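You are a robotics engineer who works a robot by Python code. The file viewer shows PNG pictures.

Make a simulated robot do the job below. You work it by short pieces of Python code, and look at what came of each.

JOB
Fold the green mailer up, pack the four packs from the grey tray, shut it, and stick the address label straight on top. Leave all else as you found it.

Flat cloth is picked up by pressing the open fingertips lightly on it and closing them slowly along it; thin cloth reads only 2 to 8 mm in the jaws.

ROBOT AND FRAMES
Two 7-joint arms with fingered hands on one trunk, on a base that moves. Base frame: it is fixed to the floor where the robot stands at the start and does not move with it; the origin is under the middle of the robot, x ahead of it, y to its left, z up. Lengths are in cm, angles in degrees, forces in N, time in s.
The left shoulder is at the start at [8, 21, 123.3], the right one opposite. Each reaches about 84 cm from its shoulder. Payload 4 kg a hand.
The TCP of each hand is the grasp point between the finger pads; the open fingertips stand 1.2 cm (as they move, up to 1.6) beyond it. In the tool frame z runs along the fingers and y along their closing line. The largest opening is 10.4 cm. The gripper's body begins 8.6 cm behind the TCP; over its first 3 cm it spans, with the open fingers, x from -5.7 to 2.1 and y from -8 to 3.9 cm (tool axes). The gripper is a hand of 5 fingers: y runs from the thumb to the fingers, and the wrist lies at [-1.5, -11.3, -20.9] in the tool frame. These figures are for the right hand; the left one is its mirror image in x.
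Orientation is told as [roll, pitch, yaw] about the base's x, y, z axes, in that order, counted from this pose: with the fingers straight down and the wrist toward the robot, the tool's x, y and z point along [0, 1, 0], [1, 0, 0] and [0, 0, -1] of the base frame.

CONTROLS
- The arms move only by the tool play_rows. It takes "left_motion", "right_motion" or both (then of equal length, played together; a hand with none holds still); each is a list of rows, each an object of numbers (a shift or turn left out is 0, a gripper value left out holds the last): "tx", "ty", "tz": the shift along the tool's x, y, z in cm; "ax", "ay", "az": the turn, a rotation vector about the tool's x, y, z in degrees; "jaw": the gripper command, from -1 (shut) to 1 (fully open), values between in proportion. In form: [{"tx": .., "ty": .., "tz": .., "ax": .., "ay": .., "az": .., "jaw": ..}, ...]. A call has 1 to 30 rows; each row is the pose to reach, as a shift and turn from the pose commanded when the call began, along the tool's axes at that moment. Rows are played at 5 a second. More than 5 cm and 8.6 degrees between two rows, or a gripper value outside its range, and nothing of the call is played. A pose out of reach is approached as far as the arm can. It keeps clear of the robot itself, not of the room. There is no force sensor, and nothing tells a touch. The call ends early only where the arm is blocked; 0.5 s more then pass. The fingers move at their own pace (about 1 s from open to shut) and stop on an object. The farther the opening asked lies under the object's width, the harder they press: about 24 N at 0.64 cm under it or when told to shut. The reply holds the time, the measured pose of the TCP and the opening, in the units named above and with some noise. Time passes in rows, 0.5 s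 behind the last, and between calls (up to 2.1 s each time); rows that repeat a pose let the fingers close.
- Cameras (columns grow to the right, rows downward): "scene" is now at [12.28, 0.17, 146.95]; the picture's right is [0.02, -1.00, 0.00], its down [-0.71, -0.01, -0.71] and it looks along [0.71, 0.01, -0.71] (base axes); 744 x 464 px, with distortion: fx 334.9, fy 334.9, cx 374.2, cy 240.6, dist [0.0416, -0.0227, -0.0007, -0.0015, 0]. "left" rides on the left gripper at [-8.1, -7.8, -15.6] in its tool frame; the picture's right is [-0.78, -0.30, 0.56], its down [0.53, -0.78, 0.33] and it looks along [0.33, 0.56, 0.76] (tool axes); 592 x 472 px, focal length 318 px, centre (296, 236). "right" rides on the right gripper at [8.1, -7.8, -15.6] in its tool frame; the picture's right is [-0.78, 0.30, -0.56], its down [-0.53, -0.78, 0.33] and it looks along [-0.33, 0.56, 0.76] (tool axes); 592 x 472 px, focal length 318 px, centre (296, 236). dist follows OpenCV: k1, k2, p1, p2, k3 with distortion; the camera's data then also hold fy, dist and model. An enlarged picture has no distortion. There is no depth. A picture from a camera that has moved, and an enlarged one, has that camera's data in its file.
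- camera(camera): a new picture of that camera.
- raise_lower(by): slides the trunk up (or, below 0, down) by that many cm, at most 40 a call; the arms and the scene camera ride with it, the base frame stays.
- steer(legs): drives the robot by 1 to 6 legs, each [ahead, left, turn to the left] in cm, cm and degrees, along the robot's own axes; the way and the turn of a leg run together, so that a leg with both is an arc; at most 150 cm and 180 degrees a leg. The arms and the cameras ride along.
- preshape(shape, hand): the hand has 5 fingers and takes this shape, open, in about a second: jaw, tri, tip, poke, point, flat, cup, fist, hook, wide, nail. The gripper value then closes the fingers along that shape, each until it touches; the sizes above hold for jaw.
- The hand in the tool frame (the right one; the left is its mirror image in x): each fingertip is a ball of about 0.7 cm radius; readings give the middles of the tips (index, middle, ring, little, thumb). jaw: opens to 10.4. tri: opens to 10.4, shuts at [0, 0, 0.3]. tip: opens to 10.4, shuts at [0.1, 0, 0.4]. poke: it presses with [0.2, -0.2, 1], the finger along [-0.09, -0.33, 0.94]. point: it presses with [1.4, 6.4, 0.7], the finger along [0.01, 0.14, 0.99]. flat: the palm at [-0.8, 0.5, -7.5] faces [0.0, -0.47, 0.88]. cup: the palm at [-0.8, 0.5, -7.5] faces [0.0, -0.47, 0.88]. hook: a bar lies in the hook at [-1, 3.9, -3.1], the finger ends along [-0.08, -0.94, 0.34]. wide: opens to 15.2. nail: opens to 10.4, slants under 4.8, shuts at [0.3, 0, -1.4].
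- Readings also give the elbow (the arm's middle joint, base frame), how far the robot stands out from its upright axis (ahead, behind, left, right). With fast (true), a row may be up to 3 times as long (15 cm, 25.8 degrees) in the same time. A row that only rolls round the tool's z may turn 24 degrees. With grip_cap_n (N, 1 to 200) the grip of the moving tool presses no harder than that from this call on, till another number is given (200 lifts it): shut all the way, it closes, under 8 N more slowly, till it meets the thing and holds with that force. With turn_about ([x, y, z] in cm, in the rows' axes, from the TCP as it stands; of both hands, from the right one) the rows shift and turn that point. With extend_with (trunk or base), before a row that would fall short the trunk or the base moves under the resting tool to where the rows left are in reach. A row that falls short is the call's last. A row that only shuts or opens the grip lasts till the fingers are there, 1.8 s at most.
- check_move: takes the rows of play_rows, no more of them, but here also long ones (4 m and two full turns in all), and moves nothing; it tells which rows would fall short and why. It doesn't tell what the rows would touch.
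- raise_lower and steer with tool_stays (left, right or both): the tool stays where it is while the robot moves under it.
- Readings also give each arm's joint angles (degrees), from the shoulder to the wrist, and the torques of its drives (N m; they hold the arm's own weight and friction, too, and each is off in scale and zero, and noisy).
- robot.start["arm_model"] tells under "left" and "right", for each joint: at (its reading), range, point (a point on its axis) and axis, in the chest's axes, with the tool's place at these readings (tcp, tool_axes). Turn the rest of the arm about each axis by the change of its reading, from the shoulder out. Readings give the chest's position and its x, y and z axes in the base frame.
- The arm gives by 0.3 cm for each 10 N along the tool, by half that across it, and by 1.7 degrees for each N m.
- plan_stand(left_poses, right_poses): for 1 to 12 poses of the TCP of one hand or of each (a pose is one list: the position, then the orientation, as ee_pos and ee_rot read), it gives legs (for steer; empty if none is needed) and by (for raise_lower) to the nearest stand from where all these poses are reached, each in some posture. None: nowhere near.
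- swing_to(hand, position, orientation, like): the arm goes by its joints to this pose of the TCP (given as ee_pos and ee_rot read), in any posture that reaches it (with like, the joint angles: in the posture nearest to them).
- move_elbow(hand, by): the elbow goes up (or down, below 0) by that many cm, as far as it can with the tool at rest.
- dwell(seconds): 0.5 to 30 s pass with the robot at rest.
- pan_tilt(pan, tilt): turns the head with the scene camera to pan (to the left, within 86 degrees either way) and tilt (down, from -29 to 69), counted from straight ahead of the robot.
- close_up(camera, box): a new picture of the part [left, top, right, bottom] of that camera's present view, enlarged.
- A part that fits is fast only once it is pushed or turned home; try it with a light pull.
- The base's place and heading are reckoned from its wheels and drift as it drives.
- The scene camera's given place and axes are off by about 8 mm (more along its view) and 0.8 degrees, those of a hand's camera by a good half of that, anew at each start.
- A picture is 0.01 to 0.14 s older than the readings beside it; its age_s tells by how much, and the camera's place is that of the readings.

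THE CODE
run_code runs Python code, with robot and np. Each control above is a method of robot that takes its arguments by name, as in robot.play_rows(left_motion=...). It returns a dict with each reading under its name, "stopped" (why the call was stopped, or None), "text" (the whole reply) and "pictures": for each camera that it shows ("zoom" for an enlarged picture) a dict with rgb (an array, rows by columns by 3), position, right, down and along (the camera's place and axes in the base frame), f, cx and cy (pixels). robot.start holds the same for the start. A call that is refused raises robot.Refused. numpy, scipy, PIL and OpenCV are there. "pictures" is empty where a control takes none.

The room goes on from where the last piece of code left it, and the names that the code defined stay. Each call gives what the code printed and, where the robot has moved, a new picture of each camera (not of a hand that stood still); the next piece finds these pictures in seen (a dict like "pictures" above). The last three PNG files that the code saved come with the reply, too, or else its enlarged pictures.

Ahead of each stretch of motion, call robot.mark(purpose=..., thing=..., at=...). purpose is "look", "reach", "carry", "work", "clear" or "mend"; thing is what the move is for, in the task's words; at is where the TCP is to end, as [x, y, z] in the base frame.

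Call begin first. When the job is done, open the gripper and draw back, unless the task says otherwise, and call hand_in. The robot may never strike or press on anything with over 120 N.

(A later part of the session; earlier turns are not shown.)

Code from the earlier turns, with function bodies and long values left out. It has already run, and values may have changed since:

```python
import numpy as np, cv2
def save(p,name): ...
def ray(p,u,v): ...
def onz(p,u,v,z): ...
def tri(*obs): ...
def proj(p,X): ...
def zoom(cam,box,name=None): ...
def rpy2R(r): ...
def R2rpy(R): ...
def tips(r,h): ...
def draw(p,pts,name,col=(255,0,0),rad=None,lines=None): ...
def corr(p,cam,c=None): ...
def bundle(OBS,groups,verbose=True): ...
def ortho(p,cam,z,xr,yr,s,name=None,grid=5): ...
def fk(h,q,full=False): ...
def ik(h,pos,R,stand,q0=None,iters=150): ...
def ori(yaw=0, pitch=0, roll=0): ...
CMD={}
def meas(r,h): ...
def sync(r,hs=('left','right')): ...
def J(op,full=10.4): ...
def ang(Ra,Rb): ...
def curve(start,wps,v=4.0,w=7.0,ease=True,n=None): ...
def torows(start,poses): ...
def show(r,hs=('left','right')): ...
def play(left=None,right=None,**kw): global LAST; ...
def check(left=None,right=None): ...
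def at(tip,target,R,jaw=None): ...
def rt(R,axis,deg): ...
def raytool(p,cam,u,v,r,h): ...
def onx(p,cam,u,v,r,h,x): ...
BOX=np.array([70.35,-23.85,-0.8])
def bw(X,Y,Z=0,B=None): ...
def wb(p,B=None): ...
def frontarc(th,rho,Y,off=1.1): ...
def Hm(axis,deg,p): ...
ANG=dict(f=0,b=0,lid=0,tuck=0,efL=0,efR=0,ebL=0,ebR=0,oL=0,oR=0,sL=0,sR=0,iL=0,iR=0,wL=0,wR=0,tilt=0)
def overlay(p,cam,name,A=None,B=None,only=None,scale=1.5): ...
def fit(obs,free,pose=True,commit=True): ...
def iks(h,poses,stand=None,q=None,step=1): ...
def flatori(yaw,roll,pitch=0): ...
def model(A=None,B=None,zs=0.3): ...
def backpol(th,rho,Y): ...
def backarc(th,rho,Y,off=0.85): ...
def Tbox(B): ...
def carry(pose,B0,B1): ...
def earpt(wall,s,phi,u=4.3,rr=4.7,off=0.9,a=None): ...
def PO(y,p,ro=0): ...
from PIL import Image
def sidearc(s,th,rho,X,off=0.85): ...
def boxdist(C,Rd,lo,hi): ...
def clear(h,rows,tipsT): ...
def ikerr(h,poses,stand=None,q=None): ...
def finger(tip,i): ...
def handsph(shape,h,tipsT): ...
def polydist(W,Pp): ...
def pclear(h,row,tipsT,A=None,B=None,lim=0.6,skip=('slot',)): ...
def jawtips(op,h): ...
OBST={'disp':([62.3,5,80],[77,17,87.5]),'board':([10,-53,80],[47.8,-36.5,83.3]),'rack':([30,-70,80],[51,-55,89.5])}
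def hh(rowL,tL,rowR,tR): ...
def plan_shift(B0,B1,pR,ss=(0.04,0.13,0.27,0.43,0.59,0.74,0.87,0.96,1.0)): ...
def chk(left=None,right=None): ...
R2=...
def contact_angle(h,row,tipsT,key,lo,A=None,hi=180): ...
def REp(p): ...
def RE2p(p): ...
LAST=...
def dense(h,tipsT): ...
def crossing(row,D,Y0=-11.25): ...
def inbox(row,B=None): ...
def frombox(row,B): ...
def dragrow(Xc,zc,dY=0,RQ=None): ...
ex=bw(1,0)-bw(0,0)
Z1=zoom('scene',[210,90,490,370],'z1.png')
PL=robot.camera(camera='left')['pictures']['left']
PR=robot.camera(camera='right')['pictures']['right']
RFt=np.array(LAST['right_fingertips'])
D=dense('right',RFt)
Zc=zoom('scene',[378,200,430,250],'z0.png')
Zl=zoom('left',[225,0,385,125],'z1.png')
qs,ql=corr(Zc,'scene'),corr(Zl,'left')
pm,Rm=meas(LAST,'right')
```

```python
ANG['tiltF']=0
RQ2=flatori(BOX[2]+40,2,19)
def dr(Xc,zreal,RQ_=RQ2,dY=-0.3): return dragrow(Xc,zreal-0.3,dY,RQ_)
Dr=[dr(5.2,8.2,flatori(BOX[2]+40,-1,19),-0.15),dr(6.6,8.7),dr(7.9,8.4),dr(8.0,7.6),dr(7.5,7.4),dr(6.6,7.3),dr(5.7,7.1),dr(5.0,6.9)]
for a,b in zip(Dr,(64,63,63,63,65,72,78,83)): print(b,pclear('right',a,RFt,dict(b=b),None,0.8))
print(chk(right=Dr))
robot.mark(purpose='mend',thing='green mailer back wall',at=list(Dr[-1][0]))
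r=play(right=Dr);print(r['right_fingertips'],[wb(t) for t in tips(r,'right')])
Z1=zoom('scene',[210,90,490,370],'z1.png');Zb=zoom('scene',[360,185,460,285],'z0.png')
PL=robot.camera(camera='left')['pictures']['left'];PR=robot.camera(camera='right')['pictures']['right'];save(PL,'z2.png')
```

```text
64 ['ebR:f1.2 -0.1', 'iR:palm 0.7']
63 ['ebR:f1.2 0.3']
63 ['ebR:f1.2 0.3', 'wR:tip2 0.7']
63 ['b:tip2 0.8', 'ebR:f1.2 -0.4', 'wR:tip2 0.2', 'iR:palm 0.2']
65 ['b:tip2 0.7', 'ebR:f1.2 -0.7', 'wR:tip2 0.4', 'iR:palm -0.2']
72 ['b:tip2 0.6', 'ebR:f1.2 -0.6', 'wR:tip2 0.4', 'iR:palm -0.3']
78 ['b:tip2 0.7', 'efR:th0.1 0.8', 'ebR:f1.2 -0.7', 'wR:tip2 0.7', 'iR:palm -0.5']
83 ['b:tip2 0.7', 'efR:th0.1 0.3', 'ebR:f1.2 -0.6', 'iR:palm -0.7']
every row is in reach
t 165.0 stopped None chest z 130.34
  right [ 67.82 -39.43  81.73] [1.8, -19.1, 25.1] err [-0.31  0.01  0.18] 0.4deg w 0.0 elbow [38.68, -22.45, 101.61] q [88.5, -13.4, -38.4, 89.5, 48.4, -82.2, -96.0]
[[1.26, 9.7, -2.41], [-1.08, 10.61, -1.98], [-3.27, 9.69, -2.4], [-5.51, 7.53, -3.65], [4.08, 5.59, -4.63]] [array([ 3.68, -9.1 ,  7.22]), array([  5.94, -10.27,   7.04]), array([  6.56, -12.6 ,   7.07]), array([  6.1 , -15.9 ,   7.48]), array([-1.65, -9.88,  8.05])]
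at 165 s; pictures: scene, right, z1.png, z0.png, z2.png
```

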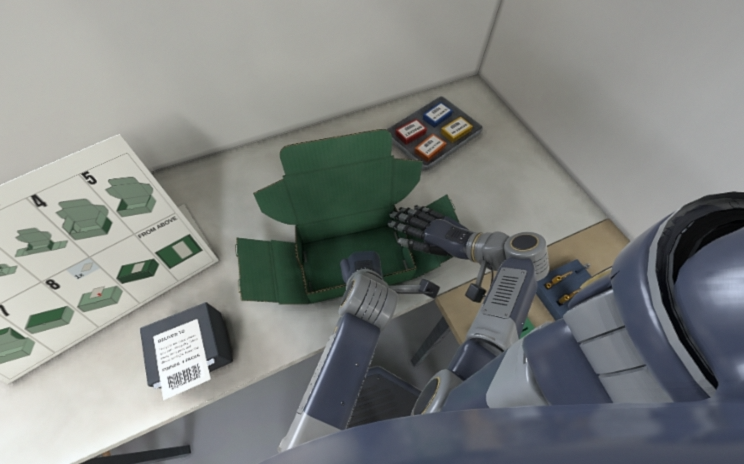

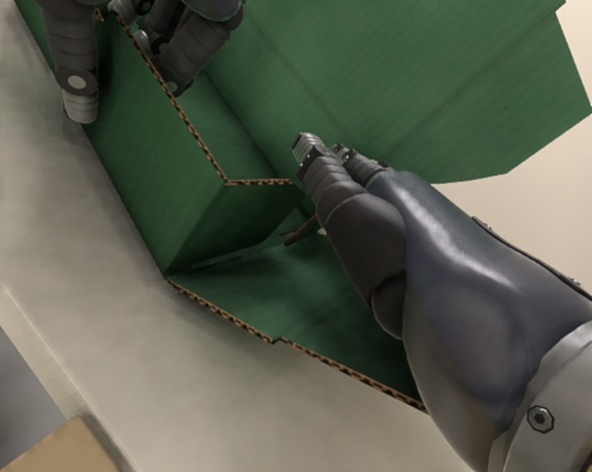

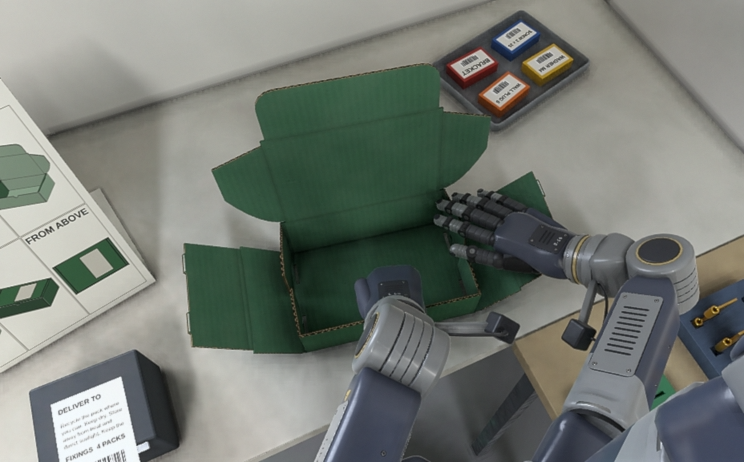

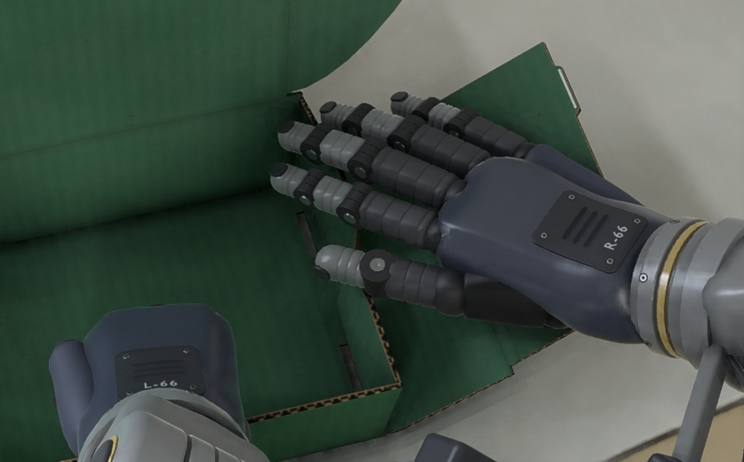

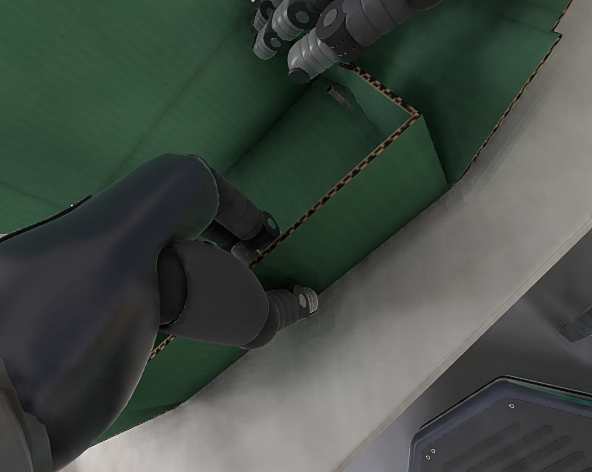

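```python
ANG['b']=80
fit([(Z1,'scene',212,169,'wL',4),(Z1,'scene',490,116,'wR',4),(Z1,'scene',185,243,'iL',10),(Z1,'scene',193,347,'iL',1),(Z1,'scene',532,171,'iR',10),(Z1,'scene',300,336,'f',1),
(PL,'left',419,114,'f',5),(PL,'left',455,184,'oR',0),(PL,'left',560,36,'oR',1),
(PR,'right',227,180,'f',5),(PR,'right',274,342,'oR',1),(PR,'right',508,173,'wR',3),(PR,'right',166,276,'base',3),(PR,'right',286,245,'ebR',1),(Zb,'scene',363,258,'ebR',1)],['f','b','oL','oR','ebR'])
overlay(Zb,'scene','z0.png',only=['e','b','f']);overlay(PR,'right','z3.png')
print(crossing(meas(LAST,'right'),D,-11.8).T.round(2), [wb(p) for p in model(zs=0.15)['ebR']])
```

```text
BOX [ 73.64 -25.19 -13.87] {'f': np.float64(85.3), 'b': np.float64(82.1), 'oL': np.float64(35.7), 'oR': np.float64(36.9), 'ebR': np.float64(77.6)} res cm [0.04 0.26 0.06 0.16 0.03 0.13 0.25 0.16 0.13 0.14 0.11 0.39 0.16 0.49 0.71]
[[ 1.04  4.18  6.52   nan -2.89]
 [ 7.98  6.84  6.5    nan  7.41]
 [ 2.76  1.72 -0.53 -4.03  1.98]] [array([  7.39, -11.25,   0.45]), array([  0.71, -12.73,   1.37]), array([  1.41, -12.73,   6.37]), array([  4.05, -12.18,   7.27]), array([  8.28, -11.25,   6.89])]
at 165 s; pictures: z0.png, z3.png
```

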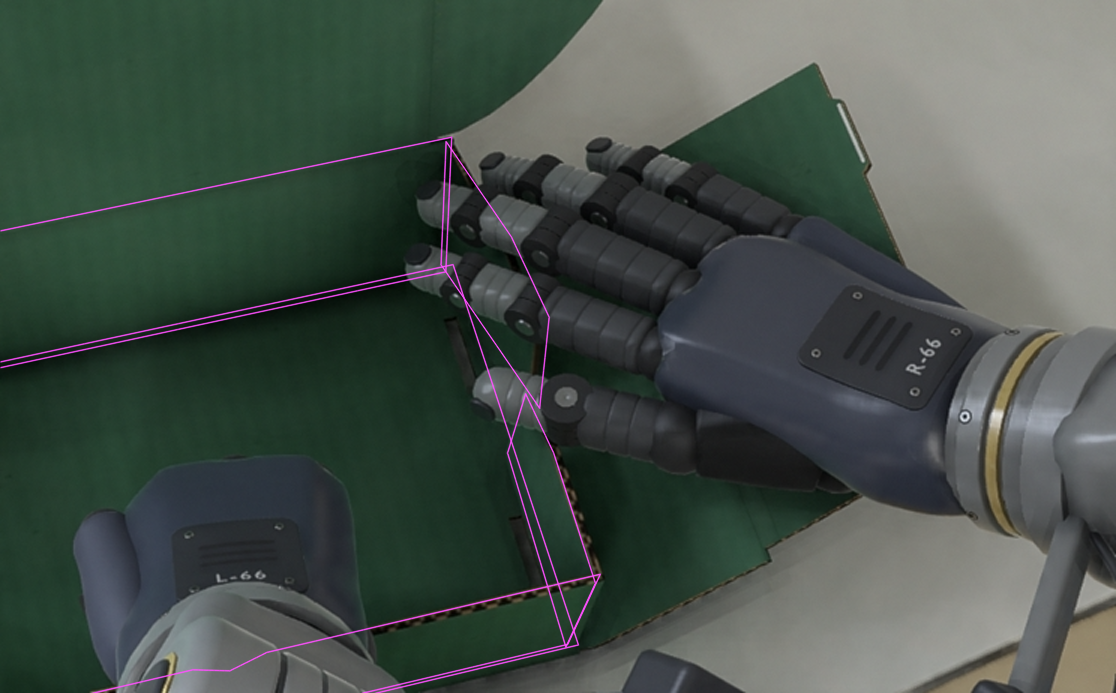

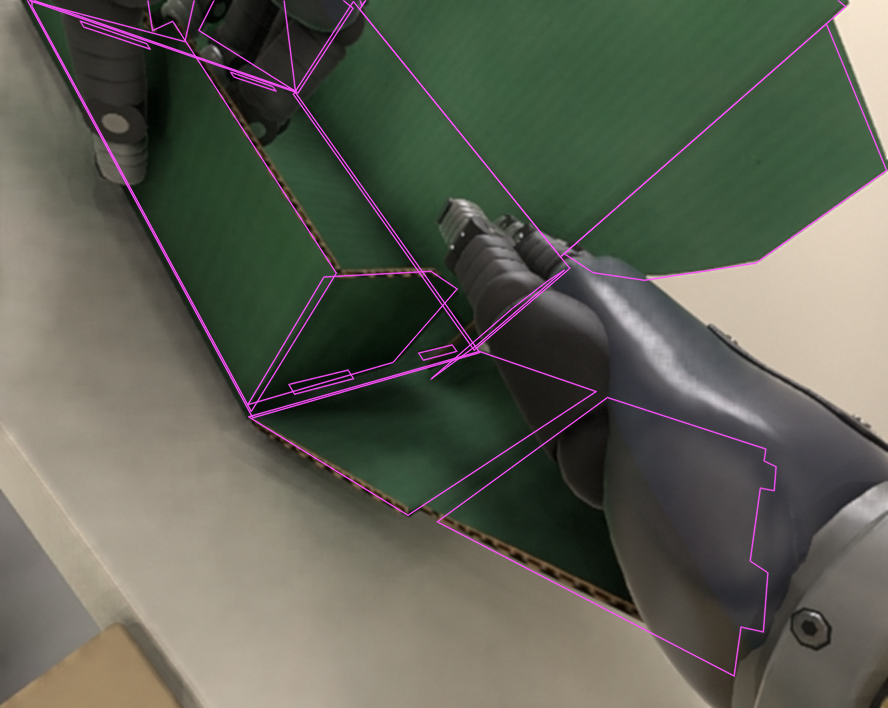

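```python
yb=BOX[2]
Dr=[dr(4.55,6.8,flatori(yb+40,2,19),-0.1),dr(4.15,6.55,flatori(yb+40,1.5,19),0.05),dr(3.9,6.35,flatori(yb+40,0,19),0.15),dr(3.85,6.25,flatori(yb+40,-2,19),0.15)]
p0,R0_=CMD['left'][0].copy(),CMD['left'][1]
L=[(p0+ex*0.12,ori(-22.2,-3.5)),(p0+ex*0.25,ori(-22.2,-5))]
print(crossing(Dr[-1],D).T.round(2),chk(left=L,right=Dr))
robot.mark(purpose='work',thing='green mailer back wall',at=list(Dr[-1][0]))
r=play(left=L,right=Dr);print(r['right_fingertips'],[wb(t) for t in tips(r,'right')],r['right_joint torques'])
Z1=zoom('scene',[210,90,490,370],'z1.png');Zb=zoom('scene',[360,185,460,285],'z0.png')
PL=robot.camera(camera='left')['pictures']['left'];PR=robot.camera(camera='right')['pictures']['right']
Zr=zoom('right',[200,110,400,290],'z2.png')
```

```text
[[ 0.3   3.63  5.85   nan -3.47]
 [ 6.95  5.95  5.83   nan  6.28]
 [ 2.64  1.62 -0.6  -4.09  1.83]] every row is in reach
t 166.4 stopped None chest z 130.34
  left [ 66.47 -25.    82.24] [-0.1, 4.9, -22.3] err [-0.01 -0.12  0.39] 0.2deg w 0.0 elbow [36.59, 1.14, 103.47] q [61.2, -27.1, -93.8, 85.5, -41.5, -58.7, 28.2]
  right [ 67.26 -39.15  81.09] [-2.1, -19.3, 26.7] err [-0.18  0.1   0.26] 0.5deg w 0.0 elbow [38.9, -21.01, 102.14] q [88.0, -16.4, -34.9, 90.3, 47.7, -81.5, -102.6]
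[[1.26, 9.7, -2.41], [-0.95, 10.63, -1.94], [-3.35, 9.82, -2.39], [-5.51, 7.53, -3.65], [3.91, 5.78, -4.64]] [array([ 2.64, -8.62,  6.53]), array([ 4.85, -9.65,  6.47]), array([  5.69, -12.07,   6.71]), array([  5.08, -15.37,   7.21]), array([-2.48, -9.41,  7.24])] [-1.07, -0.37, -1.15, 4.1, 0.37, -0.43, -0.11]
at 166 s; pictures: scene, right, left, z1.png, z0.png, z2.png
```

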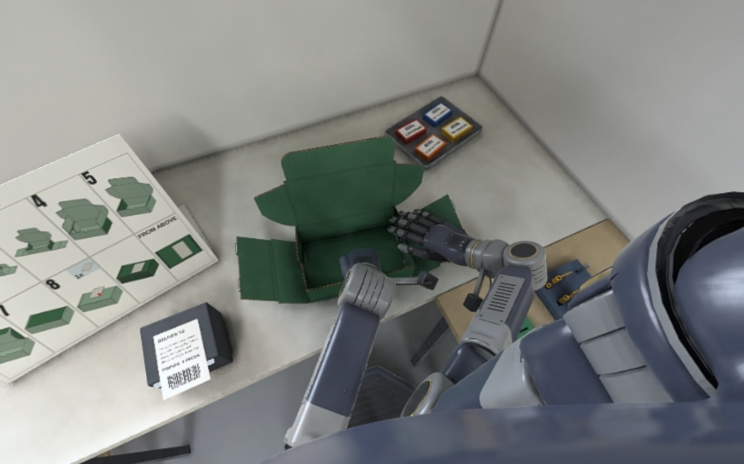

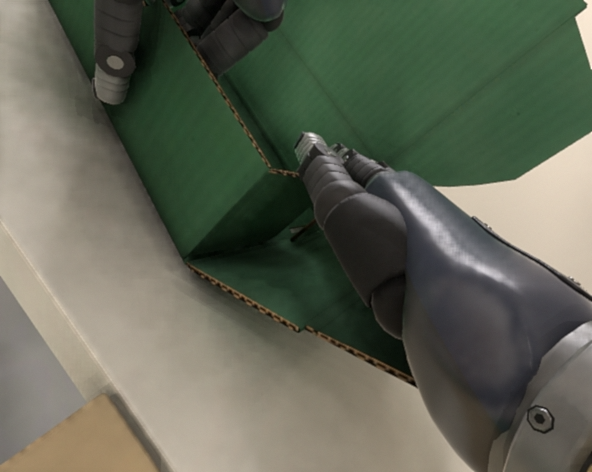

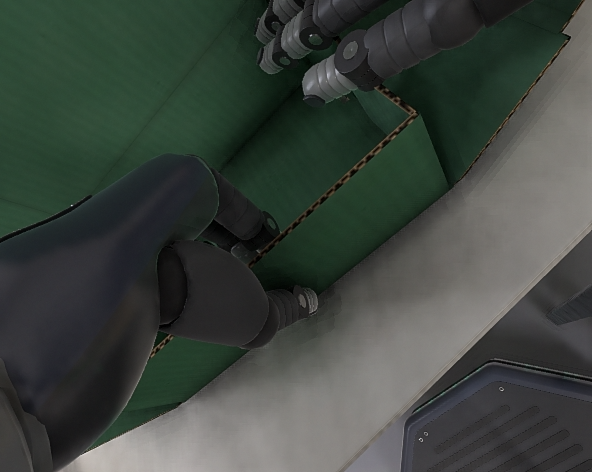

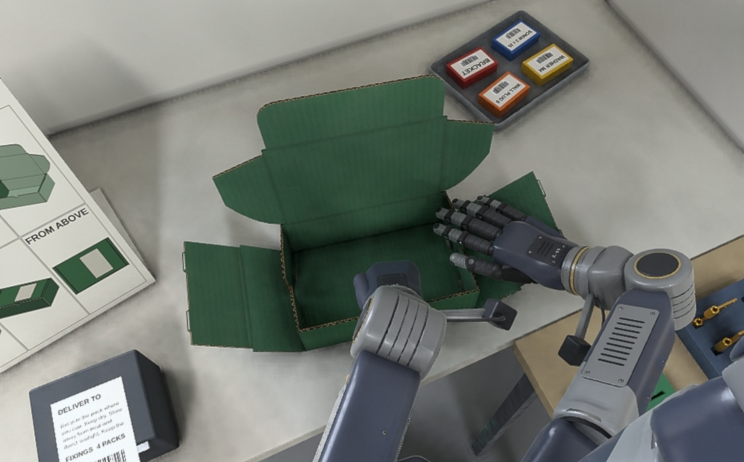

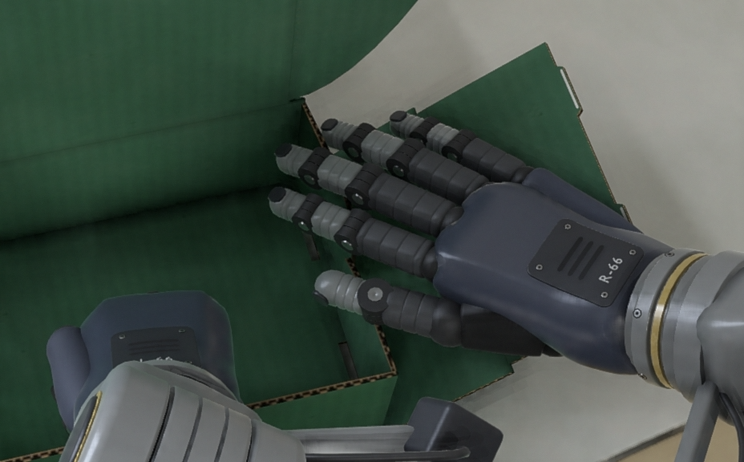

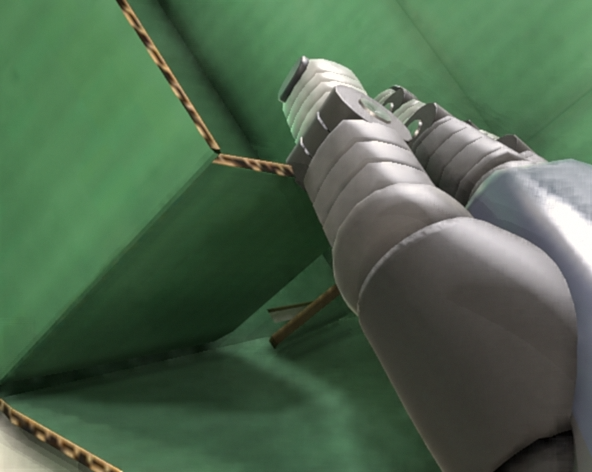

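```python
fit([(Z1,'scene',213,178,'wL',4),(Z1,'scene',494,124,'wR',4),(Z1,'scene',184,241,'iL',10),(Z1,'scene',192,344,'iL',1),(Z1,'scene',533,171,'iR',10),(Z1,'scene',298,331,'f',1),(Z1,'scene',304,350,'base',0),
(PL,'left',416,112,'f',5),(PL,'left',455,184,'oR',0),(PL,'left',570,37,'oR',1),
(Zr,'right',218,152,'f',5),(PR,'right',299,331,'oR',1),(PR,'right',516,180,'wR',3),(PR,'right',184,260,'base',3)],['f','b','oL','oR'])
Zs=zoom('scene',[270,200,350,320],'z0.png');overlay(Zs,'scene','z1.png',only=['e','b','f','oL','slot'])
ANG['ebR']=83;overlay(Zr,'right','z3.png',only=['e','b','f','slot'])
```

```text
BOX [ 73.71 -25.21 -14.23] {'f': np.float64(89.7), 'b': np.float64(87.1), 'oL': np.float64(35.7), 'oR': np.float64(36.5)} res cm [0.04 0.06 0.14 0.01 0.12 0.1  0.09 0.15 0.17 0.19 0.03 0.02 0.1  0.31]
at 166 s; pictures: z0.png, z1.png, z3.png
```

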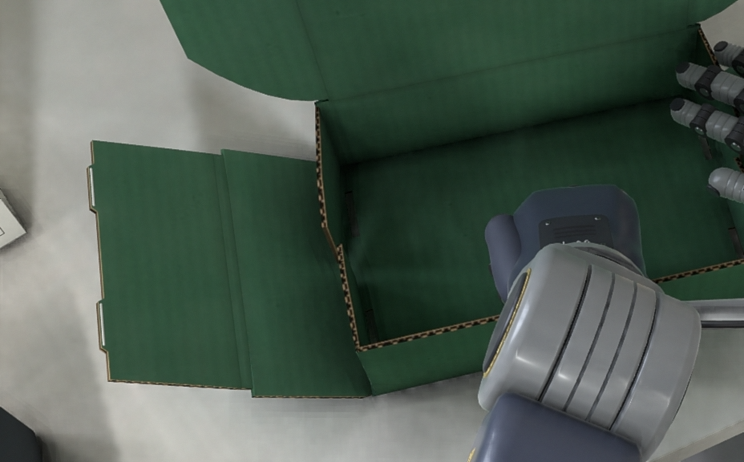

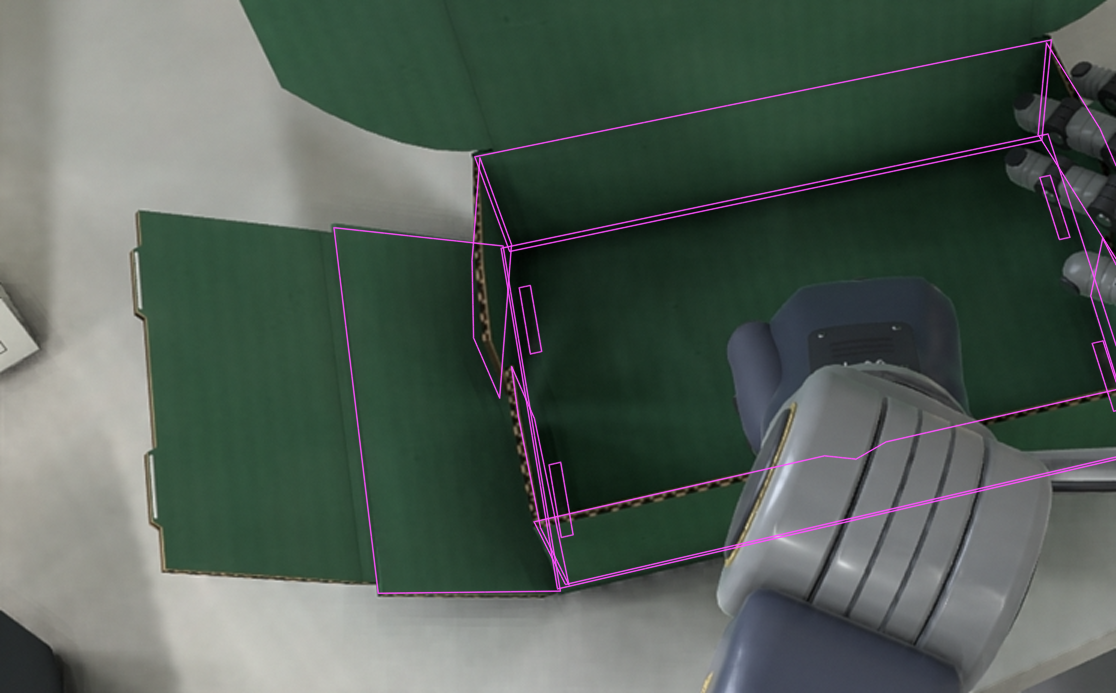

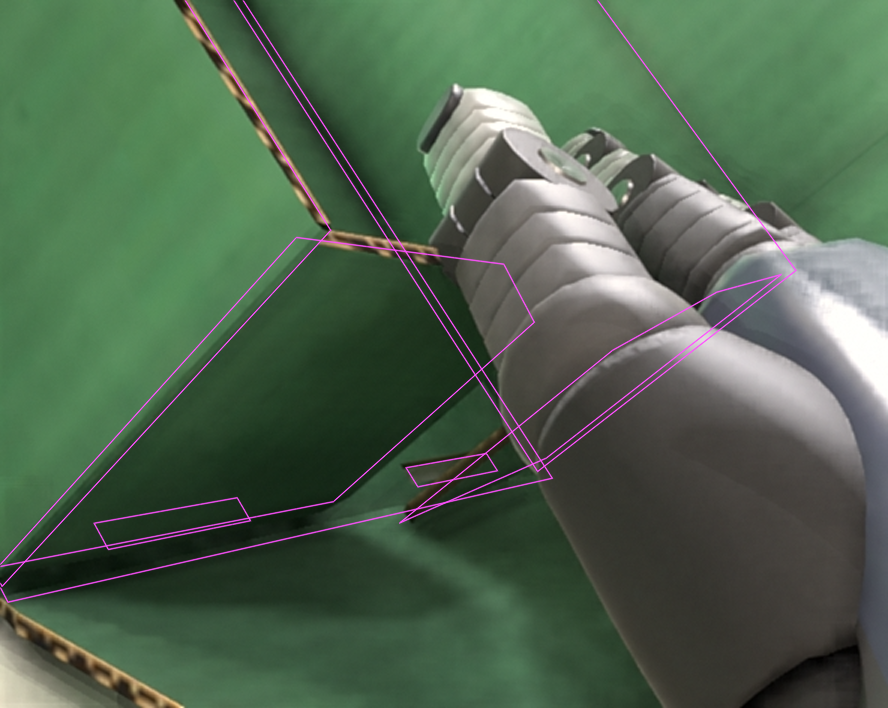

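```python
Zd=zoom('scene',[130,190,270,410],'z0.png')
ortho(seen['scene'],'scene',80,(58,102),(-12,24),16,'o1.png');ortho(seen['scene'],'scene',87.3,(58,102),(-12,24),16,'o2.png')
```

```text
at 166 s; pictures: z0.png, o1.png, o2.png
```

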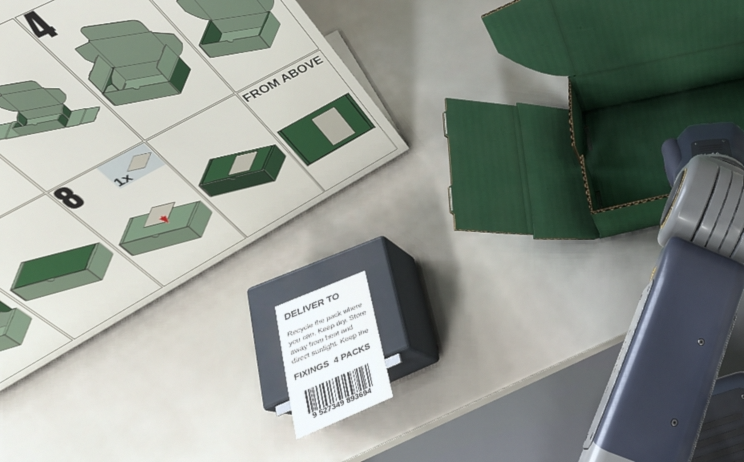

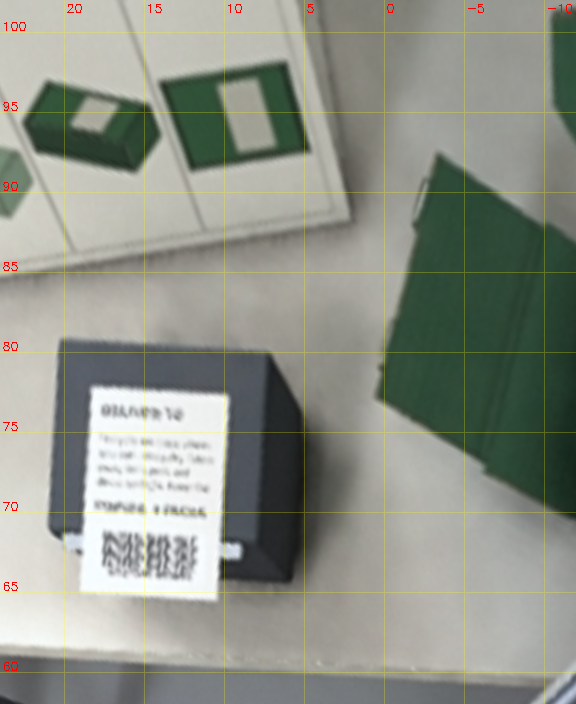

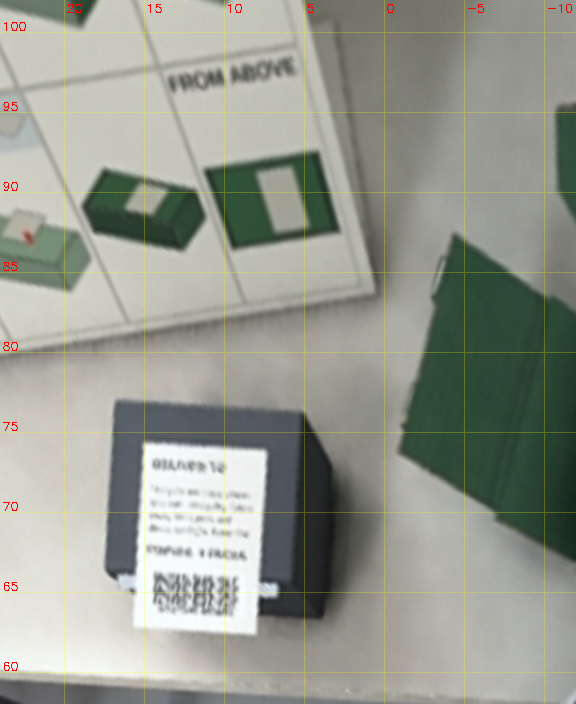

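```python
OBST['disp']=([62.3,5.1,80],[76.8,17.5,87.5])
def sheetclear(h,rows,tipsT):
    C,Rd=handsph(None,h,tipsT);m=99
    for a in rows:
        W=C@a[1].T+a[0];n=np.array([1,0.12,-0.527]);d=-((W-[87.6,2,80.5])@n)/np.linalg.norm(n)
        d=np.hypot(np.maximum(d,0),np.maximum(2-W[:,1],0))-Rd;m=min(m,d.min())
    return round(m,1)
def rollrow(s,T,Dd,p,X=-1.5,dyaw=5,jaw=True):
    h='left' if s>0 else 'right';op=Dd-1.52;R=ori(BOX[2]-s*(90+dyaw),p)
    return at(jawtips(op,h)[4],bw(X,s*T[0],T[1]),R,J(op) if jaw else None)
def F2T(F,Dd,p): return (F[0]+Dd*np.cos(np.radians(p)),F[1]-Dd*np.sin(np.radians(p))+0.1)
def opn(row): return (row[2]+1)/2*10.4
def side_state(s,row,op,th_fixed=None):
    h='left' if s>0 else 'right';C,Rd=handsph(None,h,jawtips(op,h));W=np.array([wb(p) for p in C@row[1].T+row[0]]);return W,Rd
import matplotlib;matplotlib.use('Agg');import matplotlib.pyplot as plt
def plotrows(s,rows,states,name):
    n=len(rows);c=4;fig,ax=plt.subplots(int(np.ceil(n/c)),c,figsize=(16,3.6*np.ceil(n/c)));ax=ax.ravel()
    for a,row,(th,dl) in zip(ax,rows,states):
        W,Rd=side_state(s,row,opn(row))
        for w,r_,nm in zip(W,Rd,handsph.names):
            if nm in('wr','cam'): continue
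            a.add_patch(plt.Circle((s*w[1],w[2]),r_,fill=False,color='r' if nm.startswith('th') else ('b' if nm[:2] in('f0','f1') or nm in('tip0','tip1') else '0.7')))
        O=np.array([11.55,0.15]);u=lambda d:np.array([np.cos(np.radians(d)),np.sin(np.radians(d))])
        S=O+7.1*u(th);I=S+0.7*u(th+dl/2);E=I+7.15*u(th+dl);Q=np.array([[0,0.15],O,S,I,E]);a.plot(Q[:,0],Q[:,1],'g',lw=3);a.plot([11.25,11.25],[0.4,7],'k')
        a.set_aspect('equal');a.set_xlim(0,s*W[:,1][-6:].max()+6 if False else 34);a.set_ylim(0,20);a.set_title('%d %d'%(th,dl));a.grid()
    plt.tight_layout();plt.savefig(name,dpi=80);plt.close()
PH1=[((25.2,6.3),24),((23.9,8.2),25),((22.0,9.6),27),((19.5,10.2),30),((16.5,10.2),34),((13.5,10.0),38),((10.6,9.7),40)]
R1=[rollrow(1,F2T(F,6.2,p),6.2,p) for F,p in PH1]
PH2=[((13.7,5.7),6.2,40),((12.7,5.7),6.2,37),((12.6,5.7),6.2,29),((12.6,5.6),5.7,21),((12.6,5.5),5.7,13),((12.6,5.4),5.2,5),((12.6,5.3),4.7,-1),((12.6,5.1),4.1,-6),((12.55,4.95),3.5,-9),((12.5,4.8),2.9,-10),((12.45,4.7),2.4,-10)]
R2=[rollrow(1,*a) for a in PH2]
plotrows(1,R1+[R2[0]],[(36,2),(43,4),(51,8),(59,14),(65,28),(68,52),(70,85),(78,85)],'p1.png')
plotrows(1,R2[1:9],[(88,82),(89,92),(89,105),(89,115),(89,128),(89,140),(89,152),(90,163)],'p2.png')
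clear('left',R1+R2,jawtips(4.7,'left'));print('sheet',sheetclear('left',R1+R2,jawtips(4.7,'left')))
for a in R1+R2: print(pclear('left',a,jawtips(opn(a),'left'),None,None,2.5,skip=('slot','oL','iL','efL','ebL','base')),hh(a,jawtips(opn(a),'left'),CMD['right'],RFt))
```

```text
Traceback (most recent call last):
  File "code130", line 15, in <module>
    import matplotlib;matplotlib.use('Agg');import matplotlib.pyplot as plt
    ^^^^^^^^^^^^^^^^^
ModuleNotFoundError: No module named 'matplotlib'
at 166 s; pictures: none, as the robot has not moved
```

```python
def plotrows(s,rows,states,name,sc=11,Wd=34,Hd=19):
    n=len(rows);c=4;ims=[]
    for row,(th,dl) in zip(rows,states):
        im=np.full((Hd*sc,Wd*sc,3),255,np.uint8);px=lambda y,z:(int(round(y*sc*16)),int(round((Hd-z)*sc*16)))
        for g in range(0,Wd,5): cv2.line(im,px(g,0),px(g,Hd),(230,230,230),1,8,4);cv2.line(im,px(0,g),px(Wd,g),(230,230,230),1,8,4)
        W,Rd=side_state(s,row,opn(row))
        for w,r_,nm in zip(W,Rd,handsph.names):
            if nm in('cam',): continue
            cv2.circle(im,px(s*w[1],w[2]),int(r_*sc*16),(220,0,0) if nm.startswith('th') else ((0,0,220) if nm[:2] in('f0','f1') or nm in('tip0','tip1') else (180,180,180)),1,cv2.LINE_AA,4)
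        O=np.array([11.55,0.15]);u=lambda d:np.array([np.cos(np.radians(d)),np.sin(np.radians(d))])
        S=O+7.1*u(th);I=S+0.7*u(th+dl/2);E=I+7.15*u(th+dl);Q=[[0,0.15],O,S,I,E]
        for a,b in zip(Q[:-1],Q[1:]): cv2.line(im,px(*a),px(*b),(0,140,0),3,cv2.LINE_AA,4)
        cv2.line(im,px(11.25,0.4),px(11.25,7),(0,0,0),1,cv2.LINE_AA,4);cv2.putText(im,'%d %d'%(th,dl),(5,15),0,0.5,(0,0,0),1);cv2.rectangle(im,(0,0),(Wd*sc-1,Hd*sc-1),(0,0,0),1);ims.append(im)
    while len(ims)%c: ims.append(np.full_like(ims[0],255))
    Image.fromarray(np.vstack([np.hstack(ims[i:i+c]) for i in range(0,len(ims),c)])).save(name)
PH1=[((25.2,6.3),24),((23.9,8.2),25),((22.0,9.6),27),((19.5,10.2),30),((16.5,10.2),34),((13.5,10.0),38),((10.6,9.7),40)]
R1=[rollrow(1,F2T(F,6.2,p),6.2,p) for F,p in PH1]
PH2=[((13.7,5.7),6.2,40),((12.7,5.7),6.2,37),((12.6,5.7),6.2,29),((12.6,5.6),5.7,21),((12.6,5.5),5.7,13),((12.6,5.4),5.2,5),((12.6,5.3),4.7,-1),((12.6,5.1),4.1,-6),((12.55,4.95),3.5,-9),((12.5,4.8),2.9,-10),((12.45,4.7),2.4,-10)]
R2=[rollrow(1,*a) for a in PH2]
plotrows(1,R1+[R2[0]],[(36,2),(43,4),(51,8),(59,14),(65,28),(68,52),(70,85),(78,85)],'p1.png')
plotrows(1,R2[1:9],[(88,82),(89,92),(89,105),(89,115),(89,128),(89,140),(89,152),(90,163)],'p2.png',sc=17,Wd=22,Hd=17)
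clear('left',R1+R2,jawtips(4.7,'left'));print('sheet',sheetclear('left',R1+R2,jawtips(4.7,'left')))
for a in R1+R2: print(pclear('left',a,jawtips(opn(a),'left'),None,None,2.5,skip=('slot','oL','iL','efL','ebL','base')),hh(a,jawtips(opn(a),'left'),CMD['right'],RFt))
```

```text
left {'disp': np.float64(2.1), 'board': np.float64(29.4), 'rack': np.float64(40.6)} lowest 3.15
sheet 3.9
[] (np.float64(31.6), 'f2.2', 'tip0')
[] (np.float64(30.5), 'f1.2', 'tip0')
[] (np.float64(29.0), 'f1.2', 'tip0')
[] (np.float64(26.8), 'f1.2', 'tip0')
[] (np.float64(24.0), 'tip2', 'tip0')
[] (np.float64(21.1), 'tip2', 'tip0')
[] (np.float64(18.2), 'tip2', 'tip0')
[] (np.float64(16.5), 'tip2', 'tip0')
[] (np.float64(15.3), 'tip2', 'tip0')
[] (np.float64(14.5), 'f2.2', 'tip0')
[] (np.float64(13.9), 'f2.2', 'tip0')
[] (np.float64(13.1), 'f2.2', 'tip0')
[] (np.float64(12.9), 'f2.1', 'tip0')
[] (np.float64(12.6), 'f2.1', 'tip0')
[] (np.float64(12.5), 'f2.1', 'tip0')
[] (np.float64(12.6), 'f2.1', 'tip0')
[] (np.float64(13.0), 'f2.1', 'tip0')
[] (np.float64(13.3), 'f2.1', 'tip0')
at 166 s; pictures: p1.png, p2.png
```

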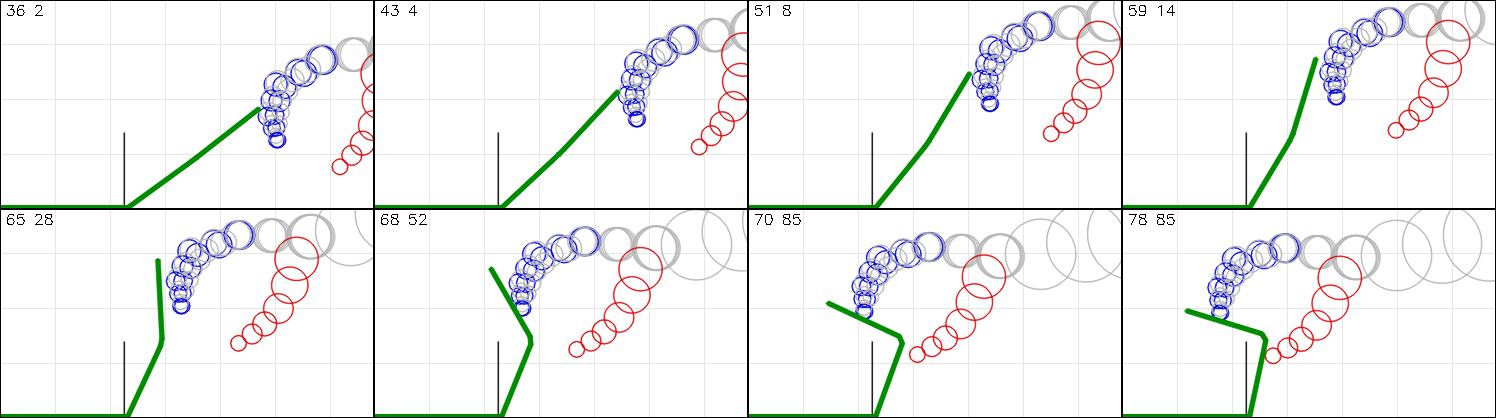

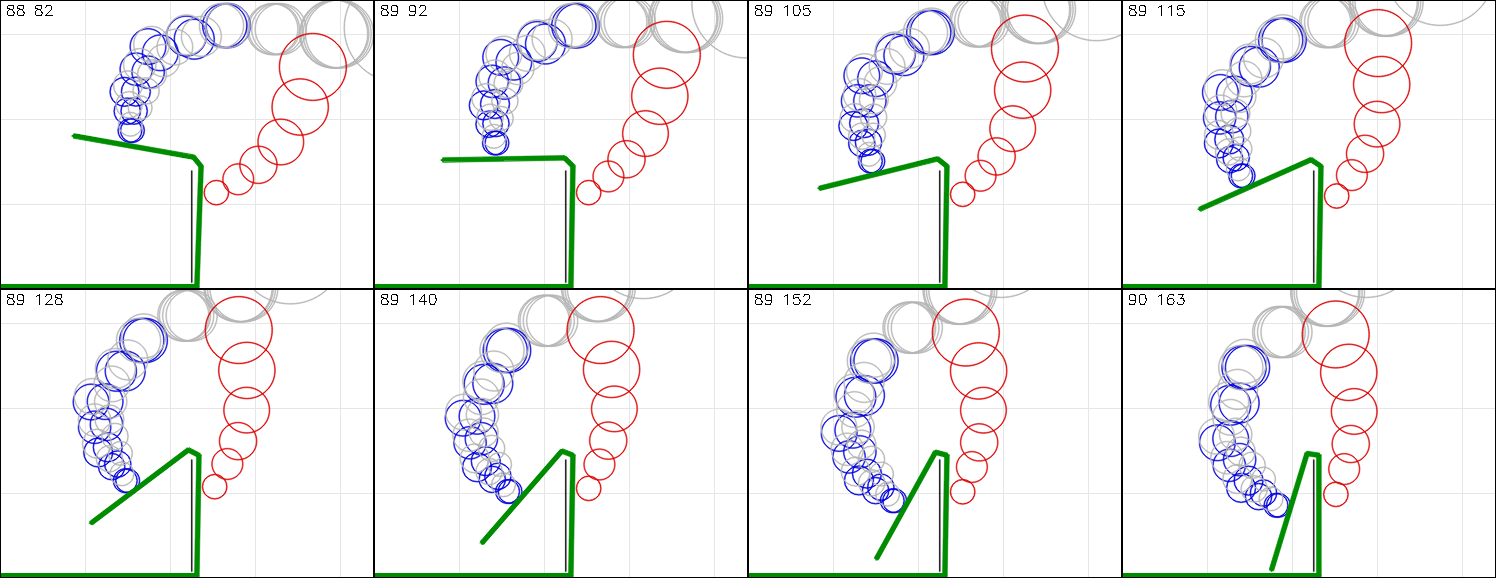

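```python
yb=BOX[2];p0,R0_=CMD['left'][0].copy(),CMD['left'][1];ey=bw(0,1)-bw(0,0)
La=[(p0+[0,0,0.3],R0_,J(4.7)),(p0+[0,0,0.4],R0_,J(4.7))]
st0=rollrow(1,F2T((26.2,6.2),6.2,24),6.2,24)
La+=curve(La[-1],[(p0+[0,0,4.3]-ex*0.2,ori(-24,-2)),(p0+[0,0,8]+ey*1.5,ori(-32,2)),(bw(-5.5,14,13),ori(-65,10)),(bw(-2,27,12.5),ori(yb-88,19)),(bw(-1.4,29.3,8.5),ori(yb-95,23)),st0],v=3.6,ease=True)
for i,a in enumerate(La): print(i,wb(a[0]),pclear('left',a,jawtips(4.7,'left'),None,None,1.0))
clear('left',La,jawtips(4.7,'left'));print(sheetclear('left',La,jawtips(4.7,'left')))
Rp=[dr(3.75,6.1,flatori(yb+40,-1,19),0.15),dr(3.65,5.95,flatori(yb+40,-0.5,19),0.15)]
print(crossing(CMD['right'],D).T.round(2),crossing(Rp[-1],D).T.round(2))
print(chk(left=La[::2]+R1[::2]+R2[::2]+R2[-1:]))
```

```text
0 [-7.09 -1.45  2.15] ['base:tip0 0.5']
1 [-7.09 -1.45  2.25] ['base:tip0 0.6']
2 [-7.2  -1.48  3.56] []
3 [-7.28 -1.46  5.95] []
4 [-7.19 -0.72  8.8 ] []
5 [-7.01  0.7  10.28] []
6 [-6.81  2.72 11.18] []
7 [-6.57  5.26 11.91] []
8 [-6.29  8.07 12.47] []
9 [-5.97 10.88 12.83] []
10 [-5.6  13.44 12.99] []
11 [-5.16 15.67 13.  ] []
12 [-4.63 17.86 12.97] []
13 [-4.05 20.   12.93] []
14 [-3.44 22.06 12.86] []
15 [-2.85 24.03 12.75] []
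16 [-2.31 25.88 12.61] []
17 [-1.83 27.67 12.09] []
18 [-1.41 29.25  8.99] []
19 [-1.52 29.25  6.59] []
20 [-1.74 29.13  5.33] []
left {'disp': np.float64(2.6), 'board': np.float64(16.8), 'rack': np.float64(25.8)} lowest 0.78
3.5
[[ 0.29  3.62  5.85   nan -3.48]
 [ 6.96  5.96  5.8    nan  6.28]
 [ 2.67  1.66 -0.56 -4.05  1.82]] [[ 0.12  3.43  5.64   nan -3.66]
 [ 6.71  5.65  5.48   nan  6.1 ]
 [ 2.65  1.63 -0.61 -4.11  1.85]]
every row is in reach
at 166 s; pictures: scene
```

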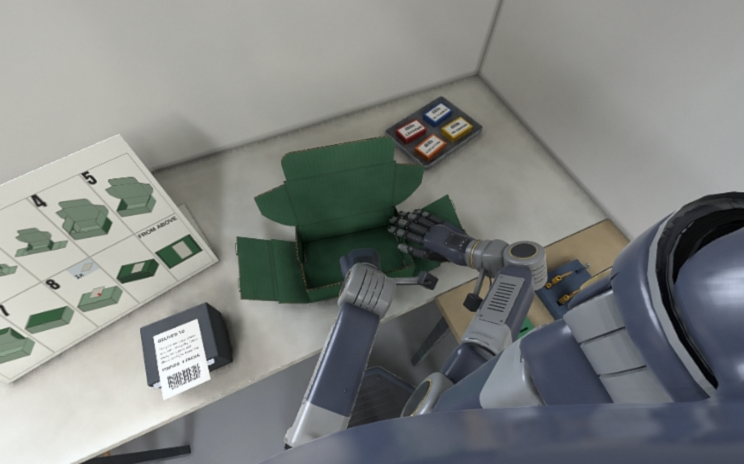

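```python
Rp=[dr(3.8,6.1,flatori(yb+40,-1.3,19),0.15),dr(3.75,5.95,flatori(yb+40,-0.8,19),0.15)]
robot.mark(purpose='reach',thing='green mailer left side panel',at=list(La[-1][0]))
r=play(left=[CMD['left']]*2+La,right=Rp);print(r['right_fingertips'],[wb(t) for t in tips(r,'right')],r['right_joint torques'],r['left_fingertips'])
Z1=zoom('scene',[210,90,490,370],'z1.png');overlay(Z1,'scene','z1.png')
PL=robot.camera(camera='left')['pictures']['left'];PR=robot.camera(camera='right')['pictures']['right'];overlay(PL,'left','z2.png');overlay(PR,'right','z3.png')
```

```text
t 172.3 stopped None chest z 130.31
  left [79.19  3.24 85.46] [-0.3, -24.1, -108.9] err [ 0.01 -0.21  0.13] 0.4deg w 4.58 elbow [57.21, 15.79, 102.77] q [39.0, 26.5, -21.3, 56.3, 64.2, -109.8, -112.3]
  right [ 67.29 -39.04  80.95] [-0.8, -19.6, 25.7] err [0.02 0.04 0.41] 0.8deg w 0.0 elbow [39.07, -20.75, 102.25] q [88.3, -16.7, -34.3, 90.0, 47.9, -81.9, -102.2]
[[1.26, 9.7, -2.41], [-1.19, 10.48, -1.9], [-3.3, 9.71, -2.32], [-5.51, 7.53, -3.65], [3.91, 5.78, -4.64]] [array([ 2.74, -8.64,  6.46]), array([ 5.  , -9.95,  6.27]), array([  5.68, -12.13,   6.44]), array([  5.16, -15.42,   6.99]), array([-2.38, -9.43,  7.21])] [-1.29, 0.0, -0.63, 3.62, -0.22, -0.34, -0.25] [[-0.65, 2.98, 0.47], [1.14, 3.11, 0.47], [2.67, 3.05, 0.05], [4.21, 3.28, -1.18], [-0.05, -3.19, 0.29]]
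at 172 s; pictures: scene, left, z1.png, z2.png, z3.png
```

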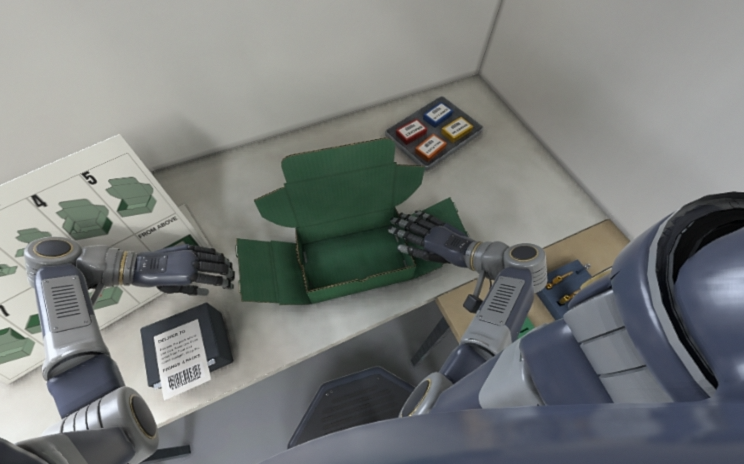

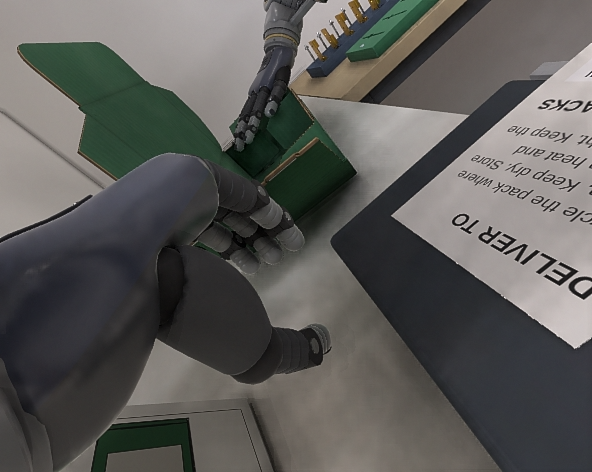

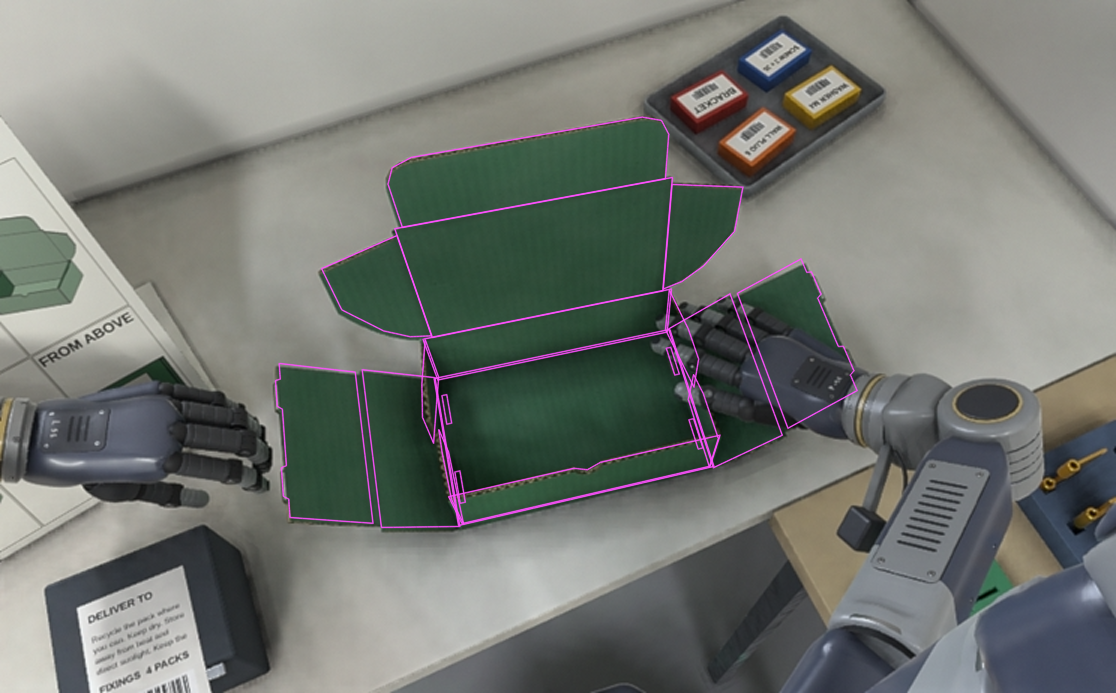

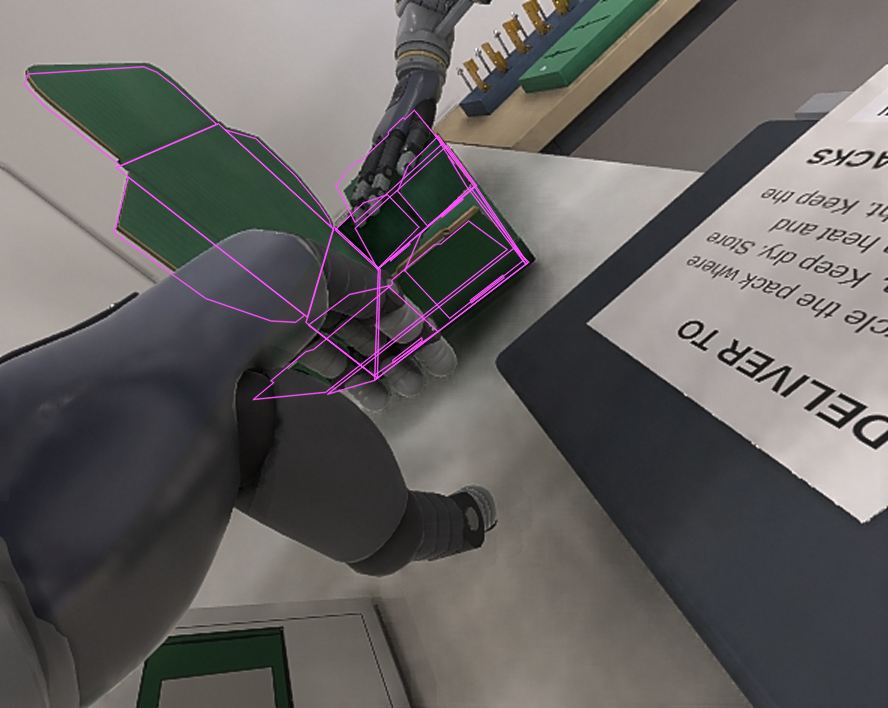

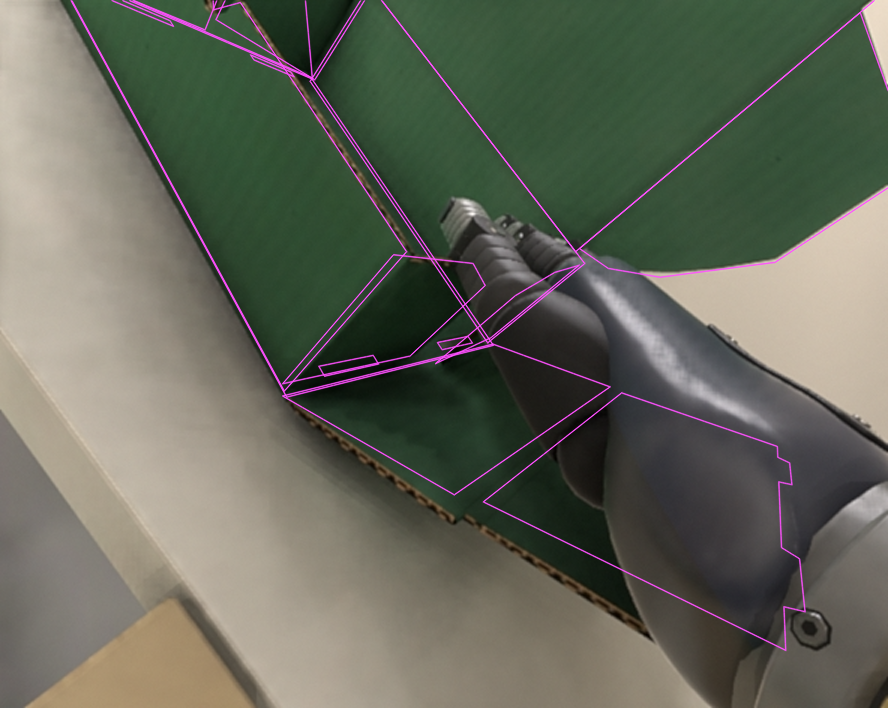

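```python
Zs=zoom('scene',[232,205,342,315],'z0.png');Zt=zoom('scene',[350,190,470,300],'z1.png');save(PR,'z2.png')
```

```text
at 172 s; pictures: z0.png, z1.png, z2.png
```

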